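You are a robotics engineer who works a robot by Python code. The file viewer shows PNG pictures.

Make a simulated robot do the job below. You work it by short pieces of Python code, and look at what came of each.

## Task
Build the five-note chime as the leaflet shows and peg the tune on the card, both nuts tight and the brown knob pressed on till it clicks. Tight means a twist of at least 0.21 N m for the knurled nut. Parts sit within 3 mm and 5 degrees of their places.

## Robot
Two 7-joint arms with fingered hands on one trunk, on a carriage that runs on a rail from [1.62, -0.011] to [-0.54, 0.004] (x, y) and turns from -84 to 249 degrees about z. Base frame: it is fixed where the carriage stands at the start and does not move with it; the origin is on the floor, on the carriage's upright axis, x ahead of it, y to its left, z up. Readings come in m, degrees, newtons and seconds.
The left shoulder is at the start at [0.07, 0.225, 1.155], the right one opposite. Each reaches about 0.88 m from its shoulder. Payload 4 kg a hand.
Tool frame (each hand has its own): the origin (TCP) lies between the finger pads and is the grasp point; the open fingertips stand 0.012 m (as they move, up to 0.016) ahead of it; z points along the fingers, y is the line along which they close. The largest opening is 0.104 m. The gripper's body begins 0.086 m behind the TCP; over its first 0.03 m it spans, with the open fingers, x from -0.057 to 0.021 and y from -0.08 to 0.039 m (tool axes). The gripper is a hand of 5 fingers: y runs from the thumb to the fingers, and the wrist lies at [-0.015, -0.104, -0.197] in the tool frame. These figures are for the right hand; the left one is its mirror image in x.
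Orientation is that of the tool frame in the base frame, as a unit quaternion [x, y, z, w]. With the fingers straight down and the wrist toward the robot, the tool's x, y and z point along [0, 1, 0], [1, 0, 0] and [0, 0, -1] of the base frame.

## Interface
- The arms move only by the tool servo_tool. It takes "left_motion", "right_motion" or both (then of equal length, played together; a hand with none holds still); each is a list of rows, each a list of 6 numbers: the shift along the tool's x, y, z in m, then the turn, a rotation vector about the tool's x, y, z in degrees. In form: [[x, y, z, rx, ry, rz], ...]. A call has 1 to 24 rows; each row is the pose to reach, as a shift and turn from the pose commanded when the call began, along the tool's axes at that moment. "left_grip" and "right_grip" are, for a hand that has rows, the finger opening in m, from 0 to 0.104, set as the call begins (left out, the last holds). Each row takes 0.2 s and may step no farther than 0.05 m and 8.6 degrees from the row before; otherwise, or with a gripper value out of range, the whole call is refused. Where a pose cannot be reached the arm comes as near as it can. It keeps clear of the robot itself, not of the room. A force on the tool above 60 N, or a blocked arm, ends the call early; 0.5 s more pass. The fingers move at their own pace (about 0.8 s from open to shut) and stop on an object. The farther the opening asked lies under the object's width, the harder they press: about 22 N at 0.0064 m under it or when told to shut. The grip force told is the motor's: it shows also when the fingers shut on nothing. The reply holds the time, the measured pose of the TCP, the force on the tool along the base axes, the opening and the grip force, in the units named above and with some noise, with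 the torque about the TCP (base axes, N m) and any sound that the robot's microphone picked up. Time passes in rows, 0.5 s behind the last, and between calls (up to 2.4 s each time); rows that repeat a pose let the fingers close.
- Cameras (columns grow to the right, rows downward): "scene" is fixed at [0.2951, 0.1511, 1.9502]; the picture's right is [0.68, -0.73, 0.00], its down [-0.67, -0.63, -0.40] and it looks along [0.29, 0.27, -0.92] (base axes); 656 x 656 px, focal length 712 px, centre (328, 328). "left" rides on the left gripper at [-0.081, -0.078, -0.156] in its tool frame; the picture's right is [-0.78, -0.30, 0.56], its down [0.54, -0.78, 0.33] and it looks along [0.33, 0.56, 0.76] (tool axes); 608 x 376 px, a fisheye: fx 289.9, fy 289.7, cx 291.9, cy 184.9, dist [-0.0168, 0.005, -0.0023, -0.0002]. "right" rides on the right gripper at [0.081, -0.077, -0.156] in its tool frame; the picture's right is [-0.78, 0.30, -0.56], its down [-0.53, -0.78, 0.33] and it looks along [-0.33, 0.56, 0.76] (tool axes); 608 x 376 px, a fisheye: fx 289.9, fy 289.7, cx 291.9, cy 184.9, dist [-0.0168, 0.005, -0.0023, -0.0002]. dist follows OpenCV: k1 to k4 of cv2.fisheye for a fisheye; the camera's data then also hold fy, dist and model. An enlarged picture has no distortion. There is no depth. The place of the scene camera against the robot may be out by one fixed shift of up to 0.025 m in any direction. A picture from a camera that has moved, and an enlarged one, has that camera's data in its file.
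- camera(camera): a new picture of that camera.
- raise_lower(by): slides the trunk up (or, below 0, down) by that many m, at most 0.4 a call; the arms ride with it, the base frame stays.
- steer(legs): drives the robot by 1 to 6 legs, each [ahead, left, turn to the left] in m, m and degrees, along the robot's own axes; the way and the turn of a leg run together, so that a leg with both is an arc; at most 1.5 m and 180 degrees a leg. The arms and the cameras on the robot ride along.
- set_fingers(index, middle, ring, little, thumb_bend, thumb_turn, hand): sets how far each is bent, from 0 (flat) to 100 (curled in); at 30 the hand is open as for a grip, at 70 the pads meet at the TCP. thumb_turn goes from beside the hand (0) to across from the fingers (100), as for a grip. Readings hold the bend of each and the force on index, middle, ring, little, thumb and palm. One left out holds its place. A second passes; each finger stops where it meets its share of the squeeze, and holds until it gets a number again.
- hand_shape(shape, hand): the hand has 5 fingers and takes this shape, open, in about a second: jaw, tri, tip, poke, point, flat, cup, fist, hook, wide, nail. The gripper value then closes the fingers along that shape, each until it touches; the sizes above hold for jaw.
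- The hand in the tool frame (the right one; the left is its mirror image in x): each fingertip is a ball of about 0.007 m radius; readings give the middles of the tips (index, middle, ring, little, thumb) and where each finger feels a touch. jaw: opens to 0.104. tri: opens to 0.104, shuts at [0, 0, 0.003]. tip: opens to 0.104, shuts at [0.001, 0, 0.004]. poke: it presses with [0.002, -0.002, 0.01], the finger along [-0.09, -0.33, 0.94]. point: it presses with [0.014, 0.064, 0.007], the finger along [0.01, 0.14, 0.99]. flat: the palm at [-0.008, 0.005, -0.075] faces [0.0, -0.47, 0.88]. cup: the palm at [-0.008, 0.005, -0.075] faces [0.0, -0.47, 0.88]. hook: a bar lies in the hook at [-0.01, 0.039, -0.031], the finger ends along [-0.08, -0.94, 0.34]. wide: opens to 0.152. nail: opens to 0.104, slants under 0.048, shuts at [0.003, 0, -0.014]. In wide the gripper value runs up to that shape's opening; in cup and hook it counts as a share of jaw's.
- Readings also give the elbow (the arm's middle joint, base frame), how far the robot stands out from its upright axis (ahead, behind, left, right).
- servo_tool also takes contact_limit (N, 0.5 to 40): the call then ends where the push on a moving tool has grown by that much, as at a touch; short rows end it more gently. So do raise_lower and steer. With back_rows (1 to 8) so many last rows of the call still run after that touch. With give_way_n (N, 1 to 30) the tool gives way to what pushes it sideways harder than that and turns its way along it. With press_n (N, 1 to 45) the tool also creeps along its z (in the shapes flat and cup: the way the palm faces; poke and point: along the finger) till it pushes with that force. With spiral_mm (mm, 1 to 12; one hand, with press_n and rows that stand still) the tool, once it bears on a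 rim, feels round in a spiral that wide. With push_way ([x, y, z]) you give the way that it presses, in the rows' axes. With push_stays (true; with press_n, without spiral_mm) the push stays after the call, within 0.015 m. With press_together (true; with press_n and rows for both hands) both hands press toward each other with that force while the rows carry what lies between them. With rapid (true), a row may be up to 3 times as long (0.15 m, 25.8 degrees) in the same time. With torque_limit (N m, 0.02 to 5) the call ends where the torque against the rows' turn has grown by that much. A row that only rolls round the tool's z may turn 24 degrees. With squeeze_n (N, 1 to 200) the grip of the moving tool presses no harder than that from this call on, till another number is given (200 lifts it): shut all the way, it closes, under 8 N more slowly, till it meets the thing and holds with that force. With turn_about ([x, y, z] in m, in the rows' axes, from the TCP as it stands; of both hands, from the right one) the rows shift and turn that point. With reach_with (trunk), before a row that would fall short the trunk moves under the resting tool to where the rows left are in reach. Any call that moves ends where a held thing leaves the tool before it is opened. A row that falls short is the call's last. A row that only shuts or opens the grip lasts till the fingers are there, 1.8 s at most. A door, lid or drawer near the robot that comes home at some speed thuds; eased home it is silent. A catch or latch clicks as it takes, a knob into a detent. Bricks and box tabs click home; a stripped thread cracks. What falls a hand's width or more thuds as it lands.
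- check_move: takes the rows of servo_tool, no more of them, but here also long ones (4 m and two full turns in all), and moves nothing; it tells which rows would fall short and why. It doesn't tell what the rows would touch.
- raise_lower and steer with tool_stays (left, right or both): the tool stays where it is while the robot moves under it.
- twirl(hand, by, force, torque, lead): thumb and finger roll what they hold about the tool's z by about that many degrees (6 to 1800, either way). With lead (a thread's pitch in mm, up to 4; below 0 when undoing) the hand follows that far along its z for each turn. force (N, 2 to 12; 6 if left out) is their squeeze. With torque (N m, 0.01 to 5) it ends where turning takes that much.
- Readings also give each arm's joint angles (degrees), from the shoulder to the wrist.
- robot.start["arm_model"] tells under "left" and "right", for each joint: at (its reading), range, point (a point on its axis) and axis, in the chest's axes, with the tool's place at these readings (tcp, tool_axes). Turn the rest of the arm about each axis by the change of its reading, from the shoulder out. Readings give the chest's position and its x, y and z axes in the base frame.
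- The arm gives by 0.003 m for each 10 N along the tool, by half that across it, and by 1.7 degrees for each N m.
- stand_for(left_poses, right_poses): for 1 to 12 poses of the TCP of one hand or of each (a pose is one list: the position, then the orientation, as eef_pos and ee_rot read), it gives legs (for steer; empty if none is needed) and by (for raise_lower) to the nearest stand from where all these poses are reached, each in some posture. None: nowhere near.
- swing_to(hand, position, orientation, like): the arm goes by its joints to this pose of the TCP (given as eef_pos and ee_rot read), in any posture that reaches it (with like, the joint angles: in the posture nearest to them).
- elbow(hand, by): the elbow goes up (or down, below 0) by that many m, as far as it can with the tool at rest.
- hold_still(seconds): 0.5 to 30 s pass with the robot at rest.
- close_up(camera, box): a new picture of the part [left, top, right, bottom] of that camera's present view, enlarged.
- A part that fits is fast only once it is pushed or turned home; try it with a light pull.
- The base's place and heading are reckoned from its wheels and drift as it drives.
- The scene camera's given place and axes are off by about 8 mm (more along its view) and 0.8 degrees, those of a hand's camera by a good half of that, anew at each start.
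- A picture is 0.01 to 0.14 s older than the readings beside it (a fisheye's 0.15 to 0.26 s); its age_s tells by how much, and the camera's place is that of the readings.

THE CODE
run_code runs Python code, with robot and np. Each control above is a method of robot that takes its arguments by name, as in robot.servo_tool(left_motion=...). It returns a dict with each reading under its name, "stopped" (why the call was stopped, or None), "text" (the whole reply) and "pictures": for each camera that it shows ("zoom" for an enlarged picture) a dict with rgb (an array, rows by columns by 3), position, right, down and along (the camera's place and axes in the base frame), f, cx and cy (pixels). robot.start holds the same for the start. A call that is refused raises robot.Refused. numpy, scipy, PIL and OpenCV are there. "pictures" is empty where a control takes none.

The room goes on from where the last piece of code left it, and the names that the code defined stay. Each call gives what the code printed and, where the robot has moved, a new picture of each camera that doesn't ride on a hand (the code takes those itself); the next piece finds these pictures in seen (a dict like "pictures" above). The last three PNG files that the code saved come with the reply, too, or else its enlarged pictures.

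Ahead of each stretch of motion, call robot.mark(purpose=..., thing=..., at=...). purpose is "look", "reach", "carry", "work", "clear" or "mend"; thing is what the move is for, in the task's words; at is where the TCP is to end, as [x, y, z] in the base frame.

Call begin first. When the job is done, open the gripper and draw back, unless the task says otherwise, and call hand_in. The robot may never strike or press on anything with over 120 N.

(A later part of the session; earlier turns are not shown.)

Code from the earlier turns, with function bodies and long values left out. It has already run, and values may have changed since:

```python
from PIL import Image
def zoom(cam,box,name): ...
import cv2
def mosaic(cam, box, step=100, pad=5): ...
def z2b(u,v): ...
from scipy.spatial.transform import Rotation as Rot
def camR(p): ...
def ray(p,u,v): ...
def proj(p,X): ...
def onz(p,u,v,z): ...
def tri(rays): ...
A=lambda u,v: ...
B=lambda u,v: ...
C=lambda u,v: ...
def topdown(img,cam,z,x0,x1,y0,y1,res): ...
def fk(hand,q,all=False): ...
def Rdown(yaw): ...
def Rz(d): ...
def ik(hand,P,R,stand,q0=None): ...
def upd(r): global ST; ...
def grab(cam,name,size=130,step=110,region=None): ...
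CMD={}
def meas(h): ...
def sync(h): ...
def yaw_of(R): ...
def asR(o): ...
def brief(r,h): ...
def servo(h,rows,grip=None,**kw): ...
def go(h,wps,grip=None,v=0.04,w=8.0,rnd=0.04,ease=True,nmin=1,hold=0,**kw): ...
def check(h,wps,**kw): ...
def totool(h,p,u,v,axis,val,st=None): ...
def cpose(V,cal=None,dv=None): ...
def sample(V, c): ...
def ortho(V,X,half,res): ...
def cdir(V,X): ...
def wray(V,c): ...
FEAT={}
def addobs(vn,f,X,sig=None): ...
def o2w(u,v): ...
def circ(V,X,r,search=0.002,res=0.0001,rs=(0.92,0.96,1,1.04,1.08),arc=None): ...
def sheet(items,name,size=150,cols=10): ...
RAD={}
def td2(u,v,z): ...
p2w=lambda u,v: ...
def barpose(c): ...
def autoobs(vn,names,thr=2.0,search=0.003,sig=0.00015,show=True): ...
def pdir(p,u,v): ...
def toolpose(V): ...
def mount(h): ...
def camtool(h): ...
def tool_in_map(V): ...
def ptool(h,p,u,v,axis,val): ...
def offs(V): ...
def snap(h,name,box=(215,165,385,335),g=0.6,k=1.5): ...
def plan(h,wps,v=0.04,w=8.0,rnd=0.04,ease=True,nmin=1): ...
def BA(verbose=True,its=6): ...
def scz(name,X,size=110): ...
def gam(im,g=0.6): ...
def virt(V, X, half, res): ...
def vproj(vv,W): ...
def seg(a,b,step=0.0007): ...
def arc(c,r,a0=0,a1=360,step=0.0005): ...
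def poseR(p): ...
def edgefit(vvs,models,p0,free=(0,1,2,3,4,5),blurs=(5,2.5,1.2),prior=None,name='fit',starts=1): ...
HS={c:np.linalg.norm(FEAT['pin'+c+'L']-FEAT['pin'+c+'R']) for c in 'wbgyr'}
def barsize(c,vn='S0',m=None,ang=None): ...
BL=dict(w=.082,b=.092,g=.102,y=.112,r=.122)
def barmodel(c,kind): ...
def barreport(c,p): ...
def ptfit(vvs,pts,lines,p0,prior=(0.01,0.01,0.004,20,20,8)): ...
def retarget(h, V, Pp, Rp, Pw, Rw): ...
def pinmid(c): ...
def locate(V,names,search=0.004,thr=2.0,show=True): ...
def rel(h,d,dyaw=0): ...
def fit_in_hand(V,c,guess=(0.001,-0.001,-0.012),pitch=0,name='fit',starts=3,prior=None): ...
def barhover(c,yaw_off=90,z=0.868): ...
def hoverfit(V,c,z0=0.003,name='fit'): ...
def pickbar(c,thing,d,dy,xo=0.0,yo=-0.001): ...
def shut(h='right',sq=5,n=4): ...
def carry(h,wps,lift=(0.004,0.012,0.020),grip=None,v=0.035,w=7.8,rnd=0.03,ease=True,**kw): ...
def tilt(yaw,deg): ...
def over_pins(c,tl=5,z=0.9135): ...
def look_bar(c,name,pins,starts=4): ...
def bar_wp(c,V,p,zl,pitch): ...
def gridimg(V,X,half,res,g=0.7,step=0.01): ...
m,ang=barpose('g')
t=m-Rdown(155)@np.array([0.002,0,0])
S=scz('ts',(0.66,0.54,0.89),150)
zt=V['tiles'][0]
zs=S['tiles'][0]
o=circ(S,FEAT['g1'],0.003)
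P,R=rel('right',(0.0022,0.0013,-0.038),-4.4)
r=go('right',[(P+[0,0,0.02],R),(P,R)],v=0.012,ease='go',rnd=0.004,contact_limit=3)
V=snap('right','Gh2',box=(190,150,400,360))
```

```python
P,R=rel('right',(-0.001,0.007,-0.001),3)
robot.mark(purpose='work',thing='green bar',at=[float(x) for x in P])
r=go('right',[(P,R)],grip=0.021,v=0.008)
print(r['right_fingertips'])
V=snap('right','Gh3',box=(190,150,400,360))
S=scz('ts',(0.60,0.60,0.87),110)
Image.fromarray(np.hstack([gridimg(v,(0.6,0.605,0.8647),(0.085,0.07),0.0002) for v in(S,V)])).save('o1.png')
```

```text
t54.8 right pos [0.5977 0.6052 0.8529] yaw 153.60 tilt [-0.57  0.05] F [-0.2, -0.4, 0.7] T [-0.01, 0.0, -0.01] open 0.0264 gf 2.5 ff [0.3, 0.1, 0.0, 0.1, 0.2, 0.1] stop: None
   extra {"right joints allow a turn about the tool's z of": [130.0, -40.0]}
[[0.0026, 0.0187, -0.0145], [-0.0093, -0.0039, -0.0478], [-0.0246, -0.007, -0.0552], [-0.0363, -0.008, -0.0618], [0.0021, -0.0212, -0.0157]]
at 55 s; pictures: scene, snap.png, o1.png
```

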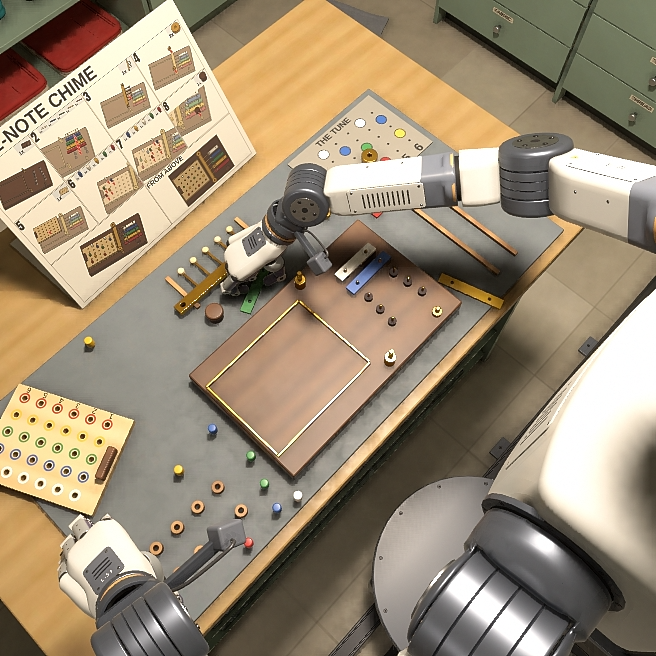

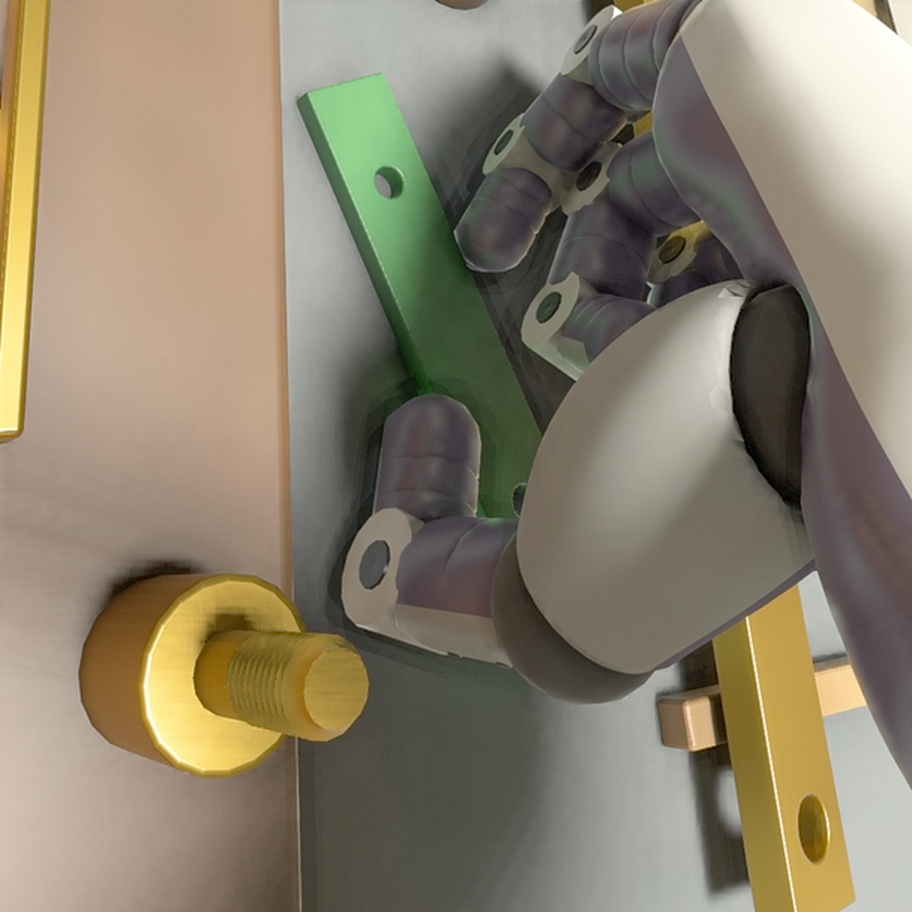

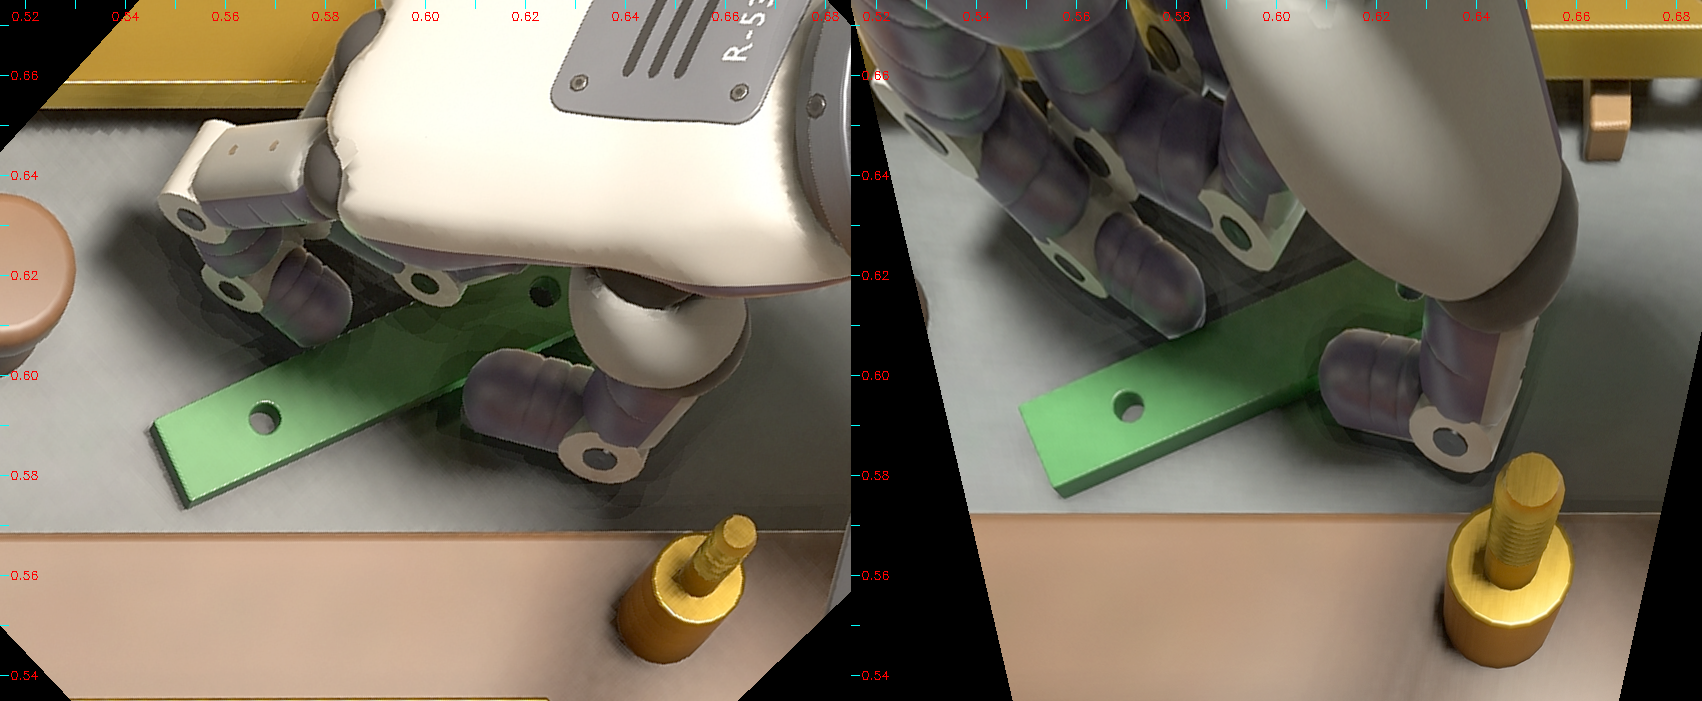

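```python
P,R=rel('right',(0,0.002,0),3)
robot.mark(purpose='work',thing='green bar',at=[float(x) for x in P])
r=go('right',[(P,R)],v=0.008,w=6)
print(r['right_fingertips'])
V=snap('right','Gh4',box=(190,150,400,360))
S=scz('ts',(0.60,0.60,0.87),110)
Image.fromarray(np.hstack([gridimg(v,(0.6,0.605,0.8647),(0.085,0.07),0.0002) for v in(S,V)])).save('o1.png')
```

```text
t56.0 right pos [0.5991 0.6083 0.8535] yaw 156.59 tilt [-0.41  0.  ] F [0.6, -0.1, -0.6] T [0.01, 0.0, 0.0] open 0.0172 gf 0.6 ff [0.8, 0.1, 0.1, 0.0, 0.9, 0.0] stop: None
   extra {'right_touch': [[0.0047, 0.0097, -0.0088], None, None, None, [-0.0011, -0.01, -0.0095]], "right joints allow a turn about the tool's z of": [130.0, -30.0]}
[[0.0026, 0.0152, -0.0135], [-0.0087, -0.0029, -0.0536], [-0.024, -0.006, -0.0613], [-0.0358, -0.0073, -0.0677], [0.0032, -0.0161, -0.016]]
at 56 s; pictures: scene, snap.png, o1.png
```

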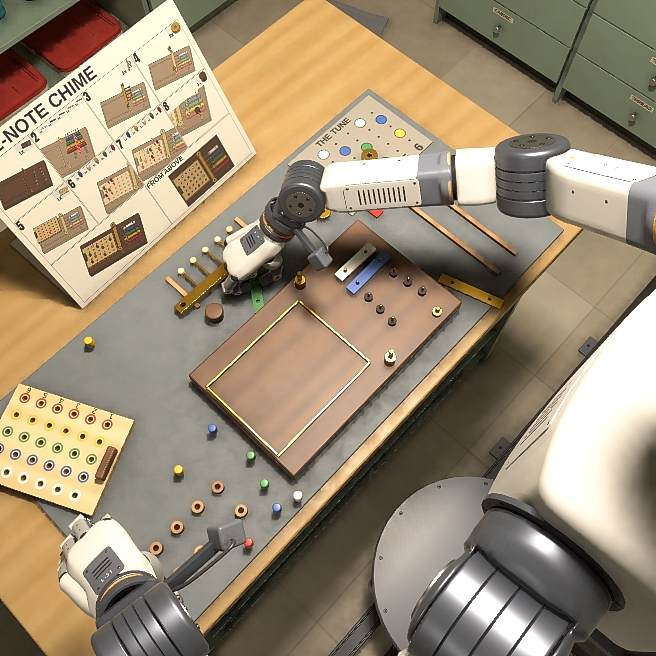

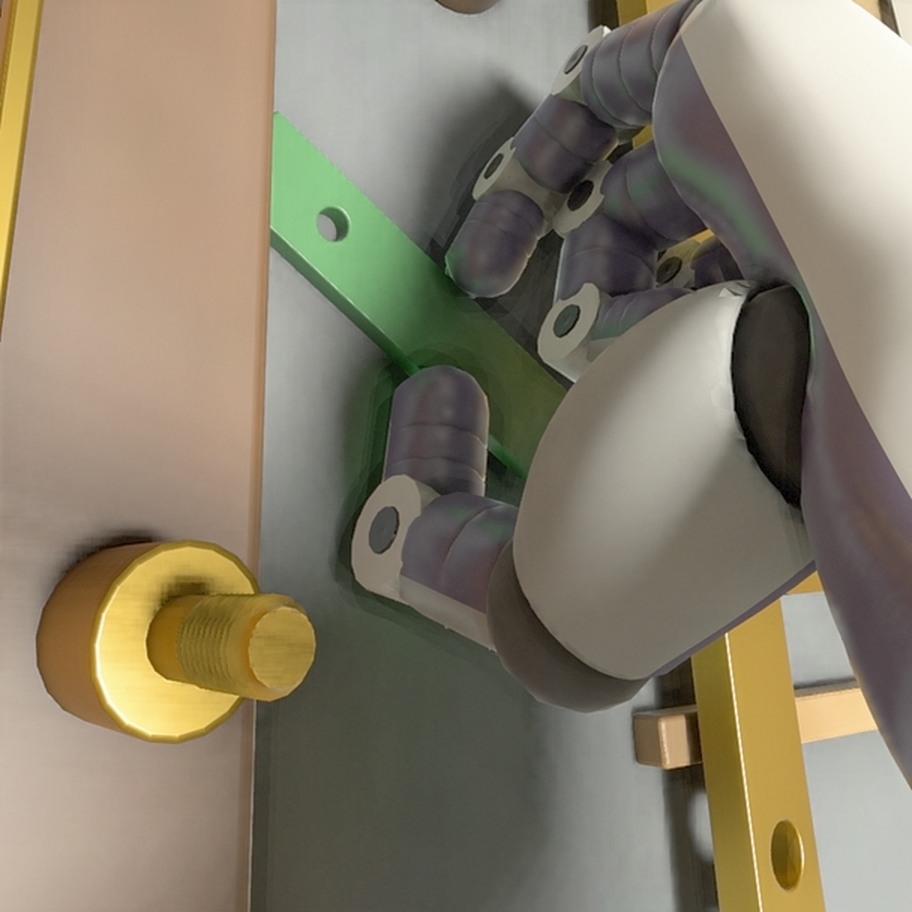

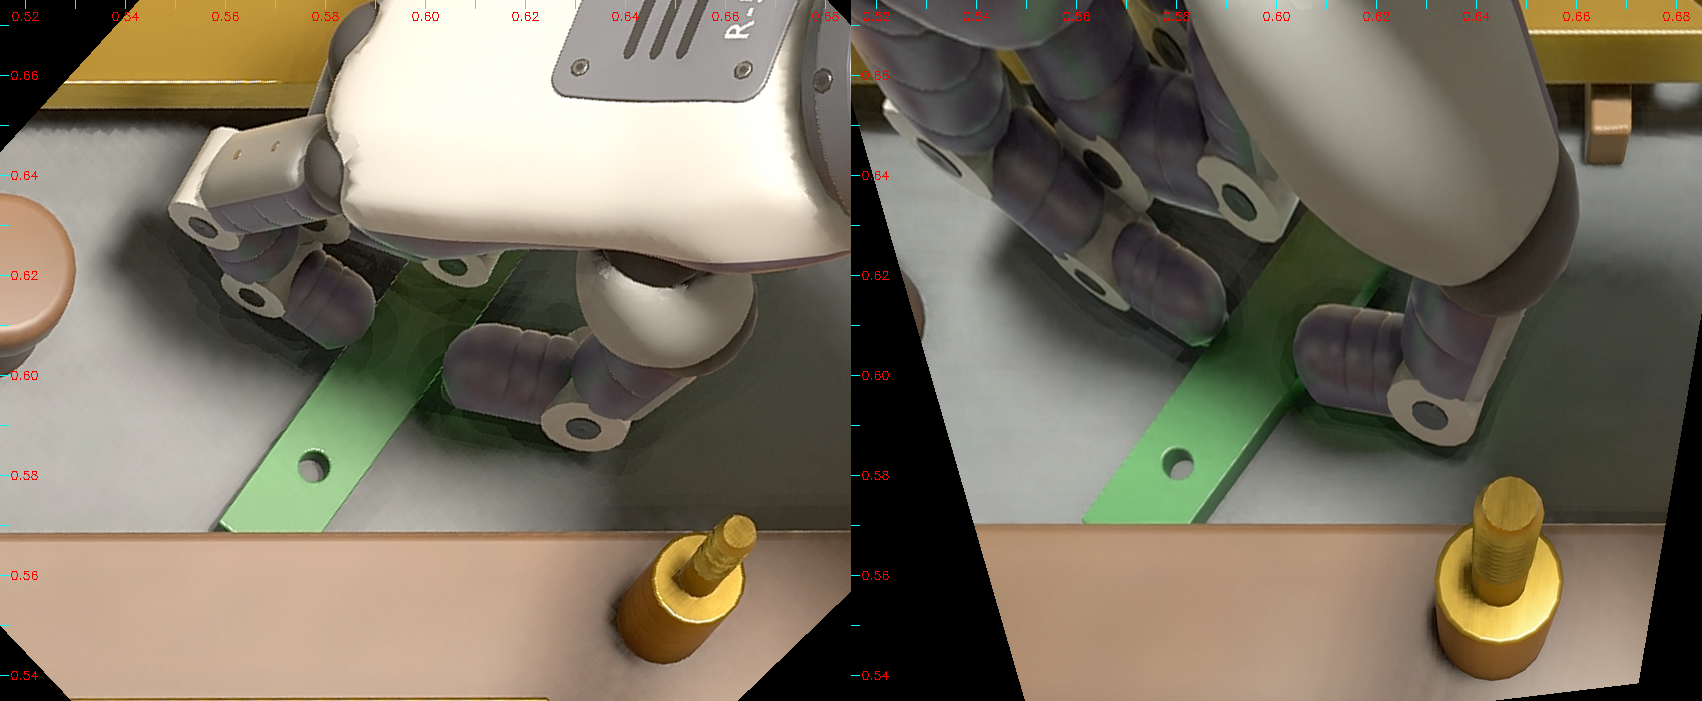

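```python
def flatfit(vs,c,p0,models,name='fit',free=(0,1,3)):
    vvs=[virt(v,p0[:3],0.06,0.00014) for v in vs]
    return edgefit(vvs,models,p0,free=free,starts=3,blurs=(6,3,1.2),name=name)
h=HS['g']/2; w=0.009
mg=np.vstack([arc((-h,0,0),0.00315,step=0.0003),seg((-0.049,w,0),(-0.008,w,0)),seg((-0.04,-w,0),(-0.006,-w,0))])
ps=flatfit([S],'g',np.array([0.5966,0.6062,0.8647,52,0,0]),[mg],name='fit1')
locate(V,['rail2','postF'],thr=1.5,search=0.003)
pg=flatfit([V],'g',np.array([0.5966,0.6062,0.8647,52,0,0]),[mg])
P,R=tool_in_map(V); print('tool',P,yaw_of(R),R.T@(pg[:3]-P),R.T@(ps[:3]-P))
```

```text
fit [0.5957 0.6066 0.8647] [54.32  0.    0.  ] score 6.10
locate {'rail2': 0.01, 'postF': 0.02} dv [-3.  -0.8  0.3] [0.03 0.02 0.04]
fit [0.5952 0.6065 0.8647] [53.79  0.    0.  ] score 5.01
tool [0.5972 0.6079 0.8553] 156.58657451456665 [ 0.0021  0.0013 -0.0094] [ 0.0018  0.0009 -0.0094]
at 56 s; pictures: fit1.png, sh.png, fit.png
```

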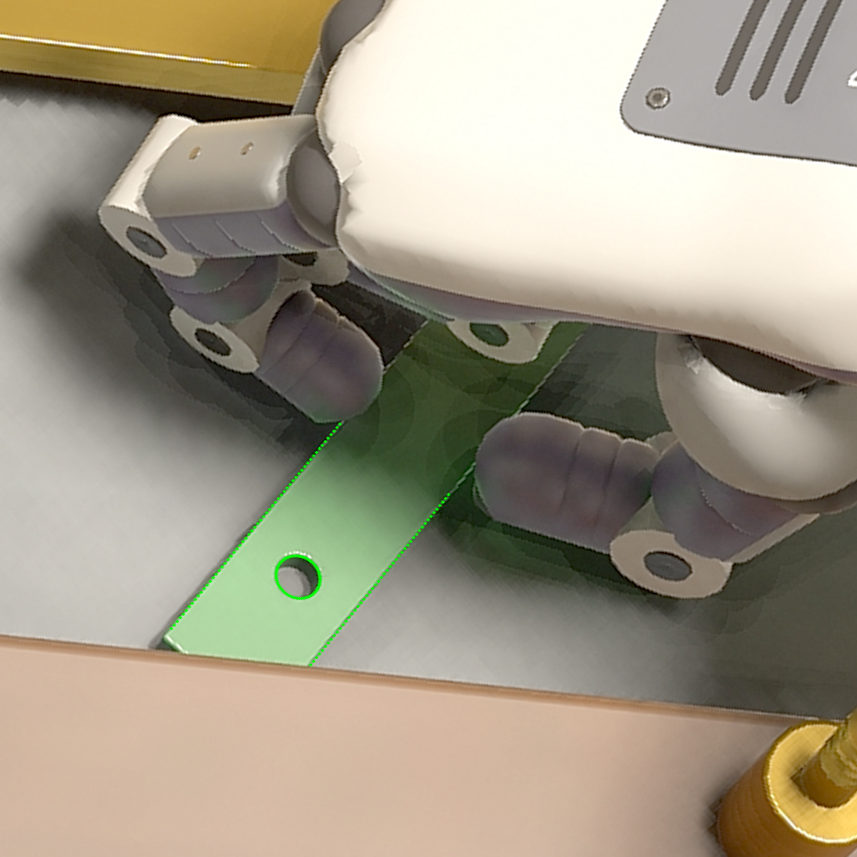

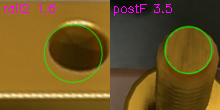

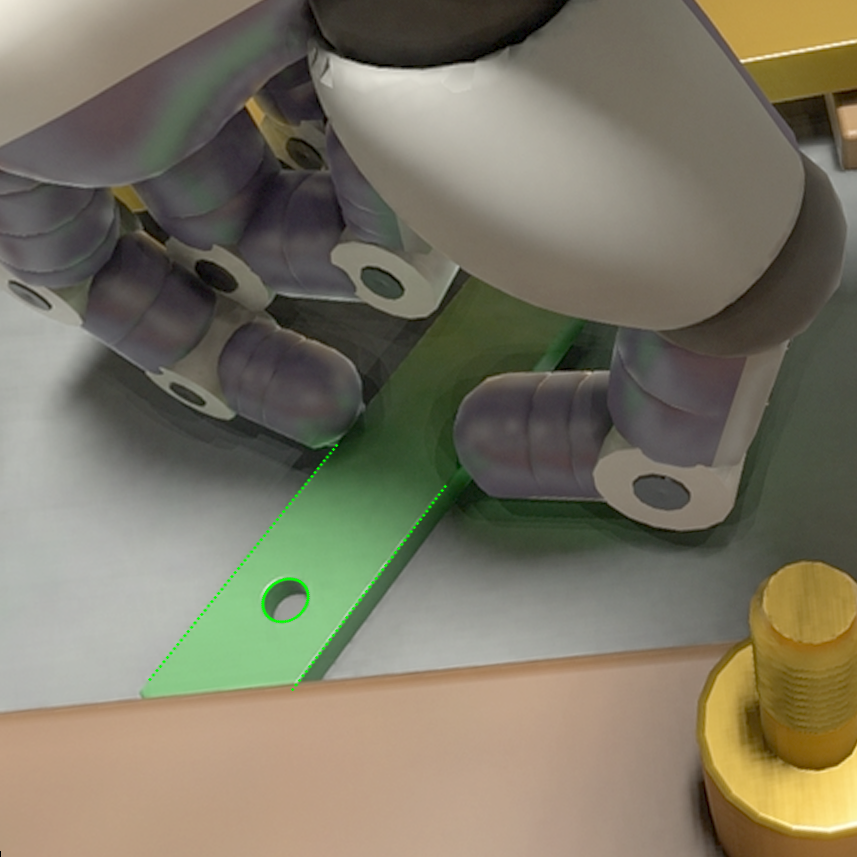

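```python
ctr=(pg[:3]+ps[:3])/2; Rn=Rdown(133)
t=ctr-Rn@np.array([-0.0015,-0.0005,0]); t[2]=0.8542
Pn,Rn=retarget('right',V,P,R,t,Rn)
robot.mark(purpose='reach',thing='green bar',at=[float(x) for x in Pn])
r=go('right',[(Pn,Rn)],grip=0.024,v=0.008,ease='go')
r=servo('right',[[0,0,0,0,0,0]]*3,press_n=3)
V=snap('right','Gh5',box=(190,150,400,360))
```

```text
t58.1 right pos [0.594  0.6071 0.8524] yaw 133.33 tilt [-0.06 -0.15] F [0.4, 0.4, 1.1] T [-0.01, 0.05, 0.04] open 0.0245 gf 0.0 ff [0.5, 0.0, 0.0, 0.0, 0.0, 0.1] stop: None
   extra {'right_touch': [[0.0067, 0.0149, -0.0073], None, None, None, None], "right joints allow a turn about the tool's z of": [100.0, -60.0]}
t58.9 right pos [0.5954 0.6075 0.8514] yaw 133.33 tilt [0. 0.] F [-0.1, 1.0, 2.8] T [0.03, 0.03, 0.04] open 0.0246 gf 0.1 ff [3.0, 0.0, 0.0, 0.1, 0.0, 0.0] stop: None
   extra {'left_mean force': [-0.1, -0.05, 0.4], 'right_mean force': [0.13, 0.26, 1.54], 'right_touch': [[0.0066, 0.016, -0.0068], None, None, None, None], "right joints allow a turn about the tool's z of": [100.0, -60.0]}
at 59 s; pictures: scene, snap.png
```

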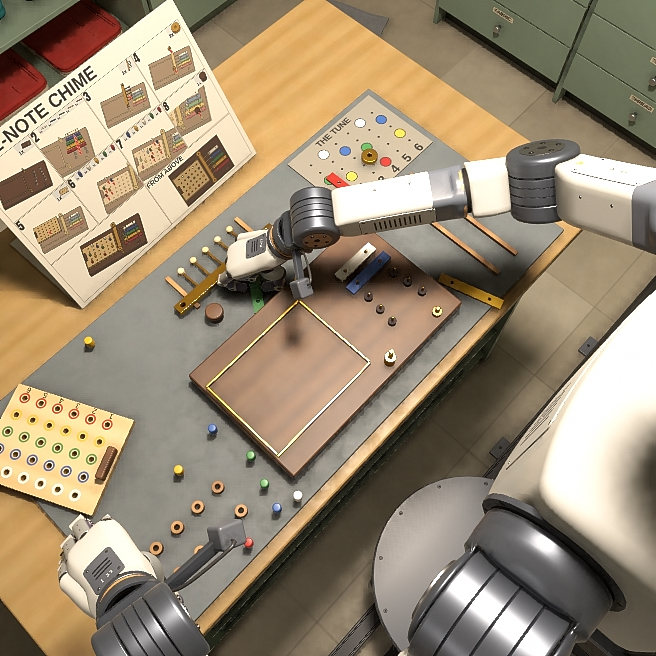

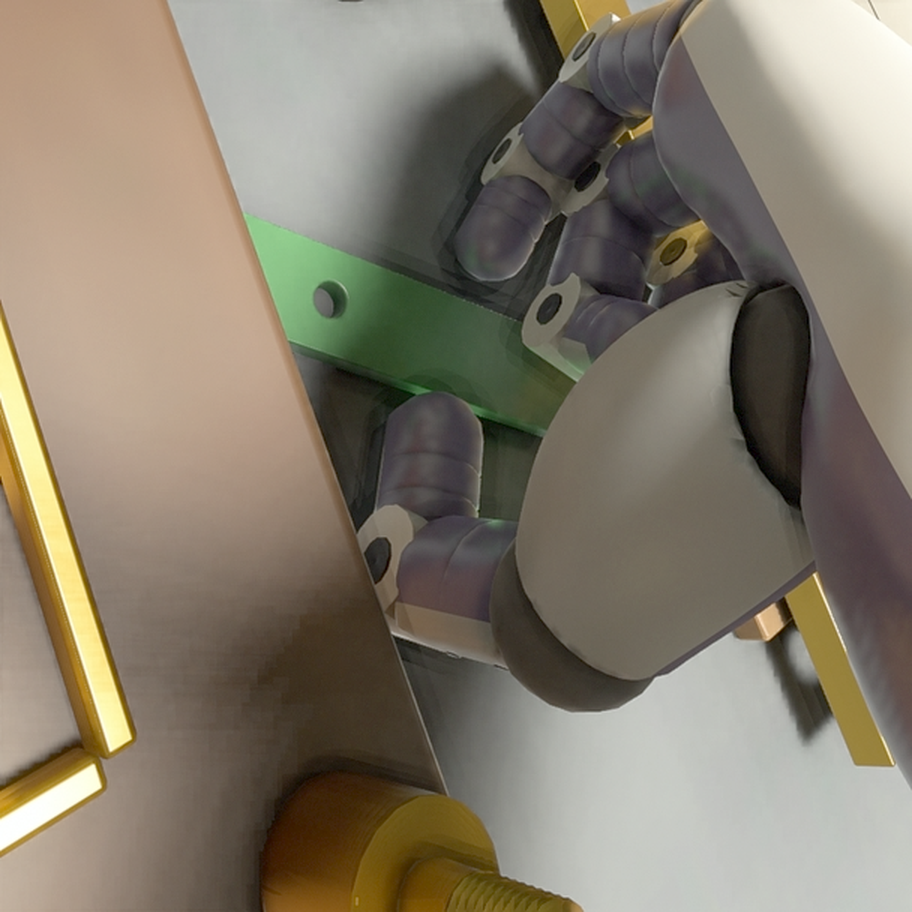

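```python
r=shut()
print(r['right_fingertips'])
V=snap('right','Gh6',box=(190,150,400,360))
S=scz('ts',(0.60,0.60,0.87),110)
P,R=tool_in_map(V)
mg2=np.vstack([arc((-h,0,0),0.00315,step=0.0003),seg((-0.04,w,0),(-0.008,w,0)),seg((-0.035,-w,0),(-0.01,-w,0))])
ps=flatfit([S],'g',np.array([0.5955,0.6066,0.8647,46,0,0]),[mg2],name='fit1')
pg=flatfit([V],'g',np.r_[P[:2],P[2]+0.0125,46,0,0],[mg2])
print(R.T@(pg[:3]-P))
```

```text
t60.6 right pos [0.5954 0.6069 0.8523] yaw 133.33 tilt [0. 0.] F [0.7, 0.6, 3.7] T [-0.03, 0.03, 0.01] open 0.0146 gf 4.8 ff [5.4, 0.1, 0.1, 0.0, 5.4, 0.0] stop: None
   extra {'left_mean force': [-0.1, -0.11, 0.17], 'right_mean force': [0.18, 0.49, 3.17], 'right_touch': [[0.0007, 0.0096, -0.0091], None, None, None, [0.0037, -0.0099, -0.0113]], "right joints allow a turn about the tool's z of": [100.0, -60.0]}
[[0.0039, 0.0142, -0.0136], [-0.0085, -0.0042, -0.0548], [-0.0251, -0.0065, -0.063], [-0.036, -0.0072, -0.068], [0.0032, -0.0148, -0.0161]]
fit [0.5943 0.6067 0.8647] [50.27  0.    0.  ] score 5.46
fit [0.5973 0.608  0.8656] [49.59  0.    0.  ] score 4.31
[-0.001   0.0003 -0.0125]
at 61 s; pictures: scene, snap.png, fit1.png, fit.png
```

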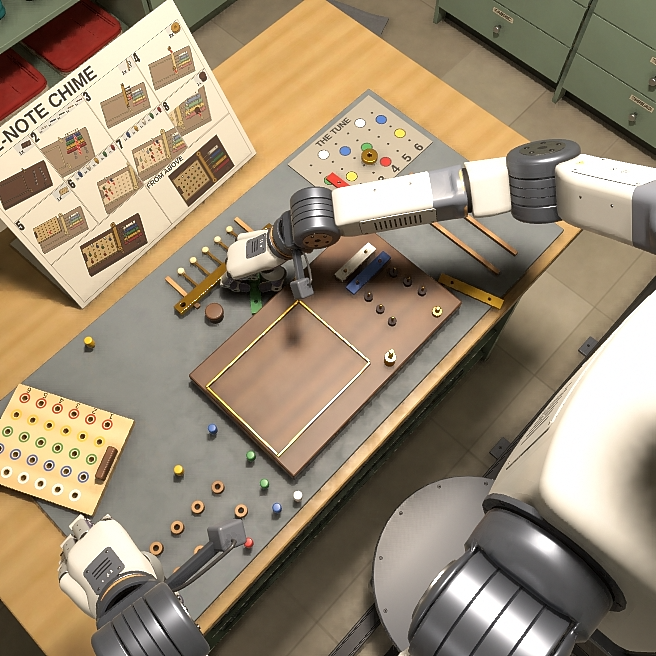

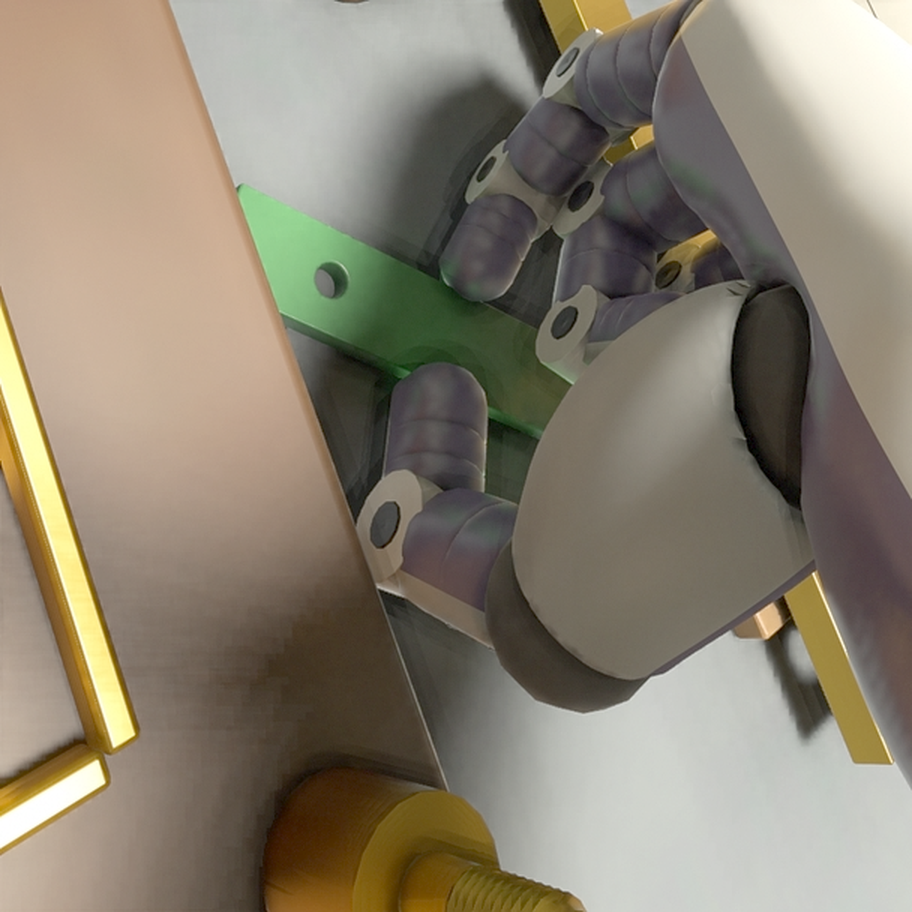

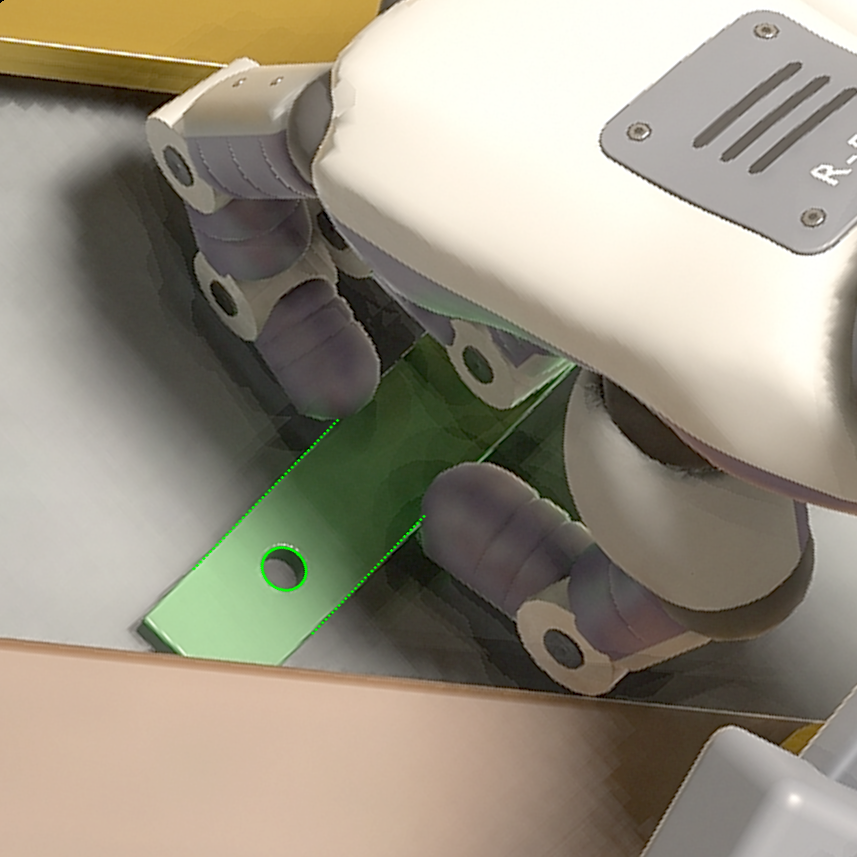

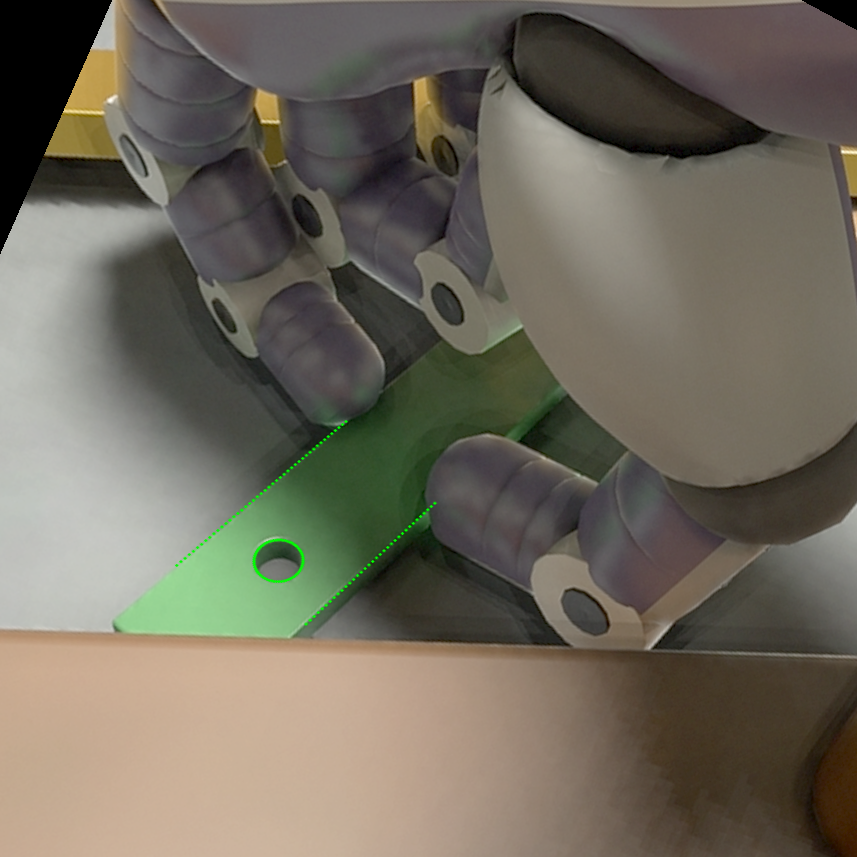

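```python
t,Rt=over_pins('g',tl=0,z=0.924); Rt=Rz(-4)@Rt
P0,R0=CMD['right']
robot.mark(purpose='carry',thing='green bar',at=[float(x) for x in t])
pre=[np.r_[R0.T@np.array([0,-0.001*k,z]),0,0,a] for z,a,k in((0.002,3,0.5),(0.008,5,1),(0.016,6,1),(0.026,6,1))]
CMD['right']=(P0+[0,-0.001,0.026],R0@Rz(6))
rows,_=plan('right',[((P0[0],P0[1],0.962),122),((t[0]-0.03,t[1]+0.035,0.962),92),(t,Rt)],v=0.035,w=7.5,rnd=0.035)
Pm,Rm=CMD['right']; CMD['right']=(P0,R0)
rows=pre+[np.r_[R0.T@(Pm+Rm@r_[:3]-P0),Rot.from_matrix(R0.T@Rm@Rot.from_rotvec(r_[3:],degrees=True).as_matrix()).as_rotvec(degrees=True)] for r_ in rows]
r=servo('right',rows)
def look_bar(c,name,pins,pitches=(0,-12,12,-24,24),guess=(0,-0.001,-0.0105)):
    V=grab('right',name,region=(90,126,340,376),size=140)
    locate(V,pins)
    P,R=tool_in_map(V); best=None
    p0=np.r_[P+R@np.array(guess),yaw_of(R)-90,0,0]
    vv=virt(V,p0[:3]+R@[0.014,0,0],0.06,0.00013); m=barmodel(c,'hand')
    # coarse search over pitch and yaw, then refine
    g=cv2.GaussianBlur(np.sqrt(vv['img'].astype(np.float32)+8)*16,(0,0),1.0)
    gx=cv2.Sobel(g,cv2.CV_32F,1,0,ksize=3)/8; gy=cv2.Sobel(g,cv2.CV_32F,0,1,ksize=3)/8
    T=np.stack([(gx*gx).sum(-1),(gx*gy).sum(-1),(gy*gy).sum(-1)],-1); T=T/((T[...,0]+T[...,2]+4)**0.8)[...,None]; T=cv2.GaussianBlur(T,(0,0),3.5)
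    from scipy.optimize import differential_evolution
    def cost(q):
        Rq=poseR(q); W=m[:,:3]@Rq.T+q[:3]; uv=vproj(vv,W); t=vproj(vv,W+0.0002*m[:,3:]@Rq.T)-uv; t/=np.linalg.norm(t,axis=1,keepdims=True)
        i=np.clip(np.round(uv).astype(int),0,T.shape[0]-1); v=T[i[:,1],i[:,0]]
        return -(v[:,0]*t[:,1]**2-2*v[:,1]*t[:,0]*t[:,1]+v[:,2]*t[:,0]**2).mean()
    rg=np.array([.004,.003,.003,10,30,5])
    s=differential_evolution(cost,list(zip(p0-rg,p0+rg)),popsize=25,maxiter=120,tol=1e-3,seed=1,polish=False)
    p=edgefit([vv],[m],s.x,blurs=(2.5,1.2))
    print('in tool',np.round(R.T@(p[:3]-P)*1000,1)); barreport(c,p)
    return V,p
V,p=look_bar('g','R9',['pinyL','pinrL','pinrR','pinwL','pinbL'])
```

```text
t64.1 right pos [0.7292 0.4445 0.9211] yaw 85.99 tilt [ 0.22 -0.24] F [-0.6, 0.2, 0.2] T [-0.02, 0.0, -0.02] open 0.0129 gf 4.9 ff [4.4, 0.1, 0.0, 0.1, 4.6, 0.1] stop: None
   extra {'right_touch': [[-0.0009, 0.0074, -0.0075], None, None, None, [0.0, -0.0101, -0.0085]], "right joints allow a turn about the tool's z of": [40.0, -250.0]}
R9 4 tiles 7.4s [0.6431 0.3726 1.0759]
locate {'pinyL': 0.05, 'pinrL': 0.08, 'pinrR': 0.02, 'pinwL': 0.03, 'pinbL': 0.07} dv [-0.5 -1.2  0.9] [-0.02  0.03  0.1 ]
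fit [0.731  0.4435 0.9316] [ 2.08 -2.32  2.39] score 6.03
in tool [-1.5  0.3 -9.3]
L hole bottom - pin (mm) [ 2.68 -1.69 16.62]
R hole bottom - pin (mm) [ 2.53  0.43 19.13]
at 64 s; pictures: scene, sh.png, fit.png
```

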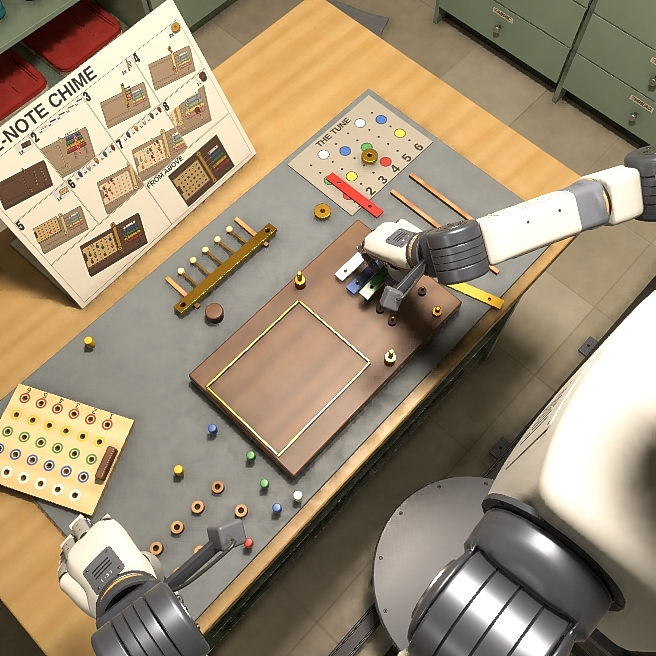

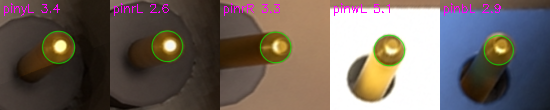

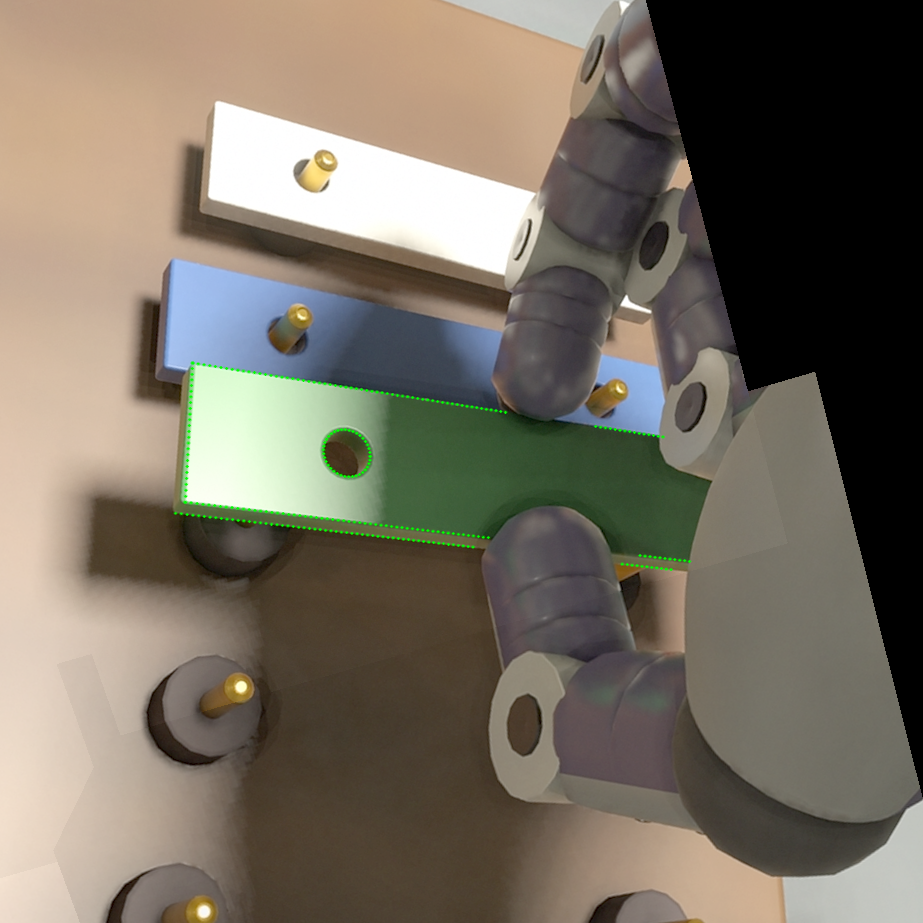

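```python
def holes_err(c,p):
    R=poseR(p); h=HS[c]/2
    return np.array([p[:3]+R@[k*h,0,-0.0047]-FEAT['pin'+c+s] for s,k in(('L',-1),('R',1))])
def seatbar(c,thing,V,p,pins,tag,depth=-0.0095):
    w=bar_wp(c,V,p,0.003,0)
    robot.mark(purpose='carry',thing=thing,at=[float(x) for x in w[0]])
    go('right',[w],v=0.015,w=7)
    V,p=look_bar(c,tag,pins)
    e=holes_err(c,p)
    if np.abs(e[:,:2]).max()>0.002 or e[:,2].min()<0.0008: print('not lowering'); return V,p
    w1=bar_wp(c,V,p,0.001,0); w2=bar_wp(c,V,p,depth,0)
    robot.mark(purpose='carry',thing=thing,at=[float(x) for x in w2[0]])
    go('right',[w1,w2],v=0.005,w=4,rnd=0.001,ease='go',contact_limit=2.0)
    return look_bar(c,tag+'b',pins)
V,p=seatbar('g','green bar',V,p,['pinyL','pinrL','pinrR','pinwL','pinbL'],'R10')
```

```text
t65.4 right pos [0.7251 0.446  0.9064] yaw 84.03 tilt [0.23 2.28] F [-0.4, 0.3, -1.3] T [0.02, 0.01, -0.04] open 0.0129 gf 5.0 ff [4.4, 0.0, 0.0, 0.0, 4.6, 0.0] stop: None
   extra {'right_touch': [[-0.0014, 0.0082, -0.0081], None, None, None, [-0.0004, -0.0099, -0.0078]], "right joints allow a turn about the tool's z of": [50.0, -250.0]}
R10 4 tiles 8.6s [0.6424 0.3751 1.0656]
locate {'pinyL': 0.07, 'pinrL': 0.07, 'pinrR': 0.09, 'pinwL': 0.1, 'pinbL': 0.02} dv [ 0.5 -0.2 -0.6] [-0.26 -0.08  0.15]
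fit [0.7275 0.4425 0.9184] [-1.18 -3.23  2.05] score 7.04
in tool [ -1.3  -0.6 -11.6]
L hole bottom - pin (mm) [-0.67 -1.03  2.97]
R hole bottom - pin (mm) [-0.84 -2.39  6.47]
not lowering
at 65 s; pictures: scene, sh.png, fit.png
```

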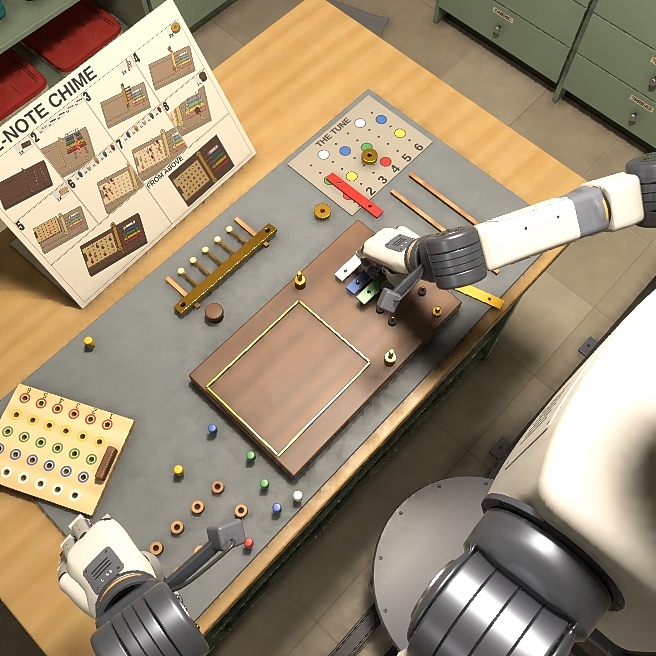

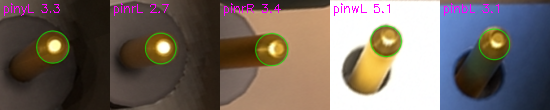

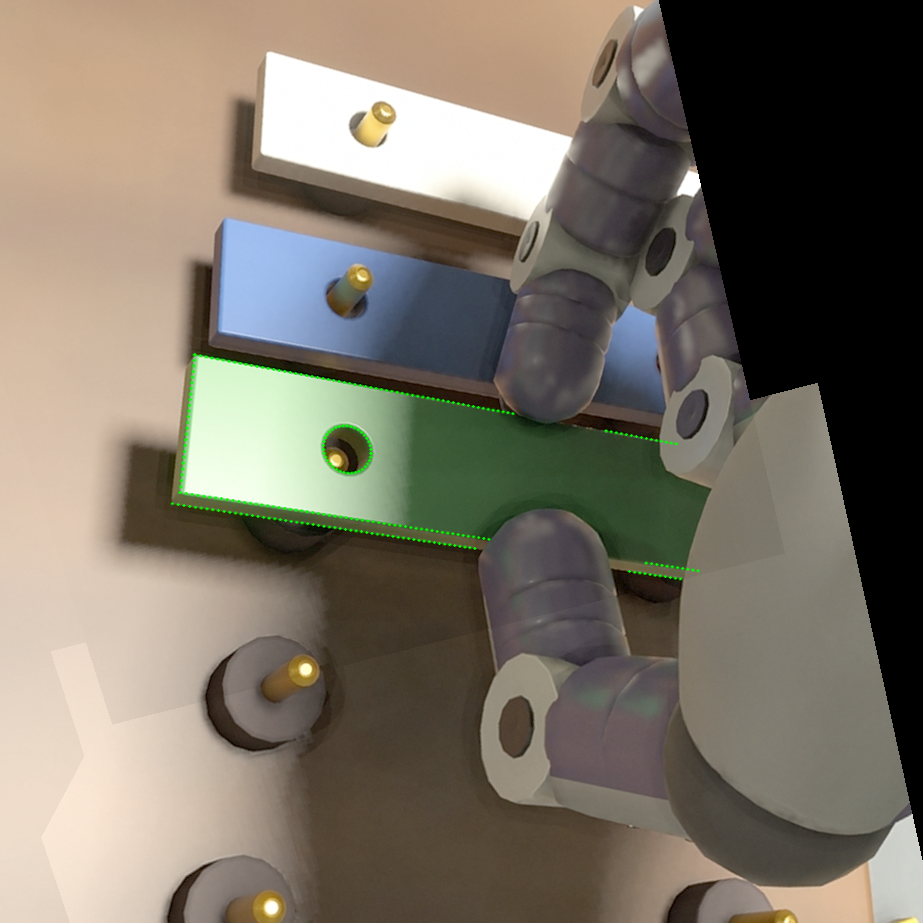

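```python
def two_view(c,V,p,scene_model=None):
    P,R=tool_in_map(V); X=p[:3]+R@[0.02,0,0]
    S=scz('ts',X,80)
    L=BL[c]/2;w=0.009;h=HS[c]/2
    ms=scene_model if scene_model is not None else np.vstack([seg((-L,-w,0),(-L,w,0)),arc((-h,0,0),0.00315),seg((-L,w,0),(-0.01,w,0)),seg((-L,-w,0),(-0.02,-w,0))])
    vvs=[virt(V,X,0.05,0.00011),virt(S,X,0.05,0.00011)]
    p=edgefit(vvs,[barmodel(c,'hand'),ms],p,blurs=(4,2.5,1.2),starts=3)
    print('in tool',np.round(R.T@(p[:3]-P)*1000,1)); barreport(c,p); return p
p=two_view('g',V,p)
```

```text
fit [0.7279 0.4434 0.9161] [-0.82 -2.1   2.45] score 6.69
in tool [-1.6  0.3 -9.4]
L hole bottom - pin (mm) [-0.43 -0.26  1.3 ]
R hole bottom - pin (mm) [-0.54 -1.24  3.58]
at 65 s; pictures: fit.png
```

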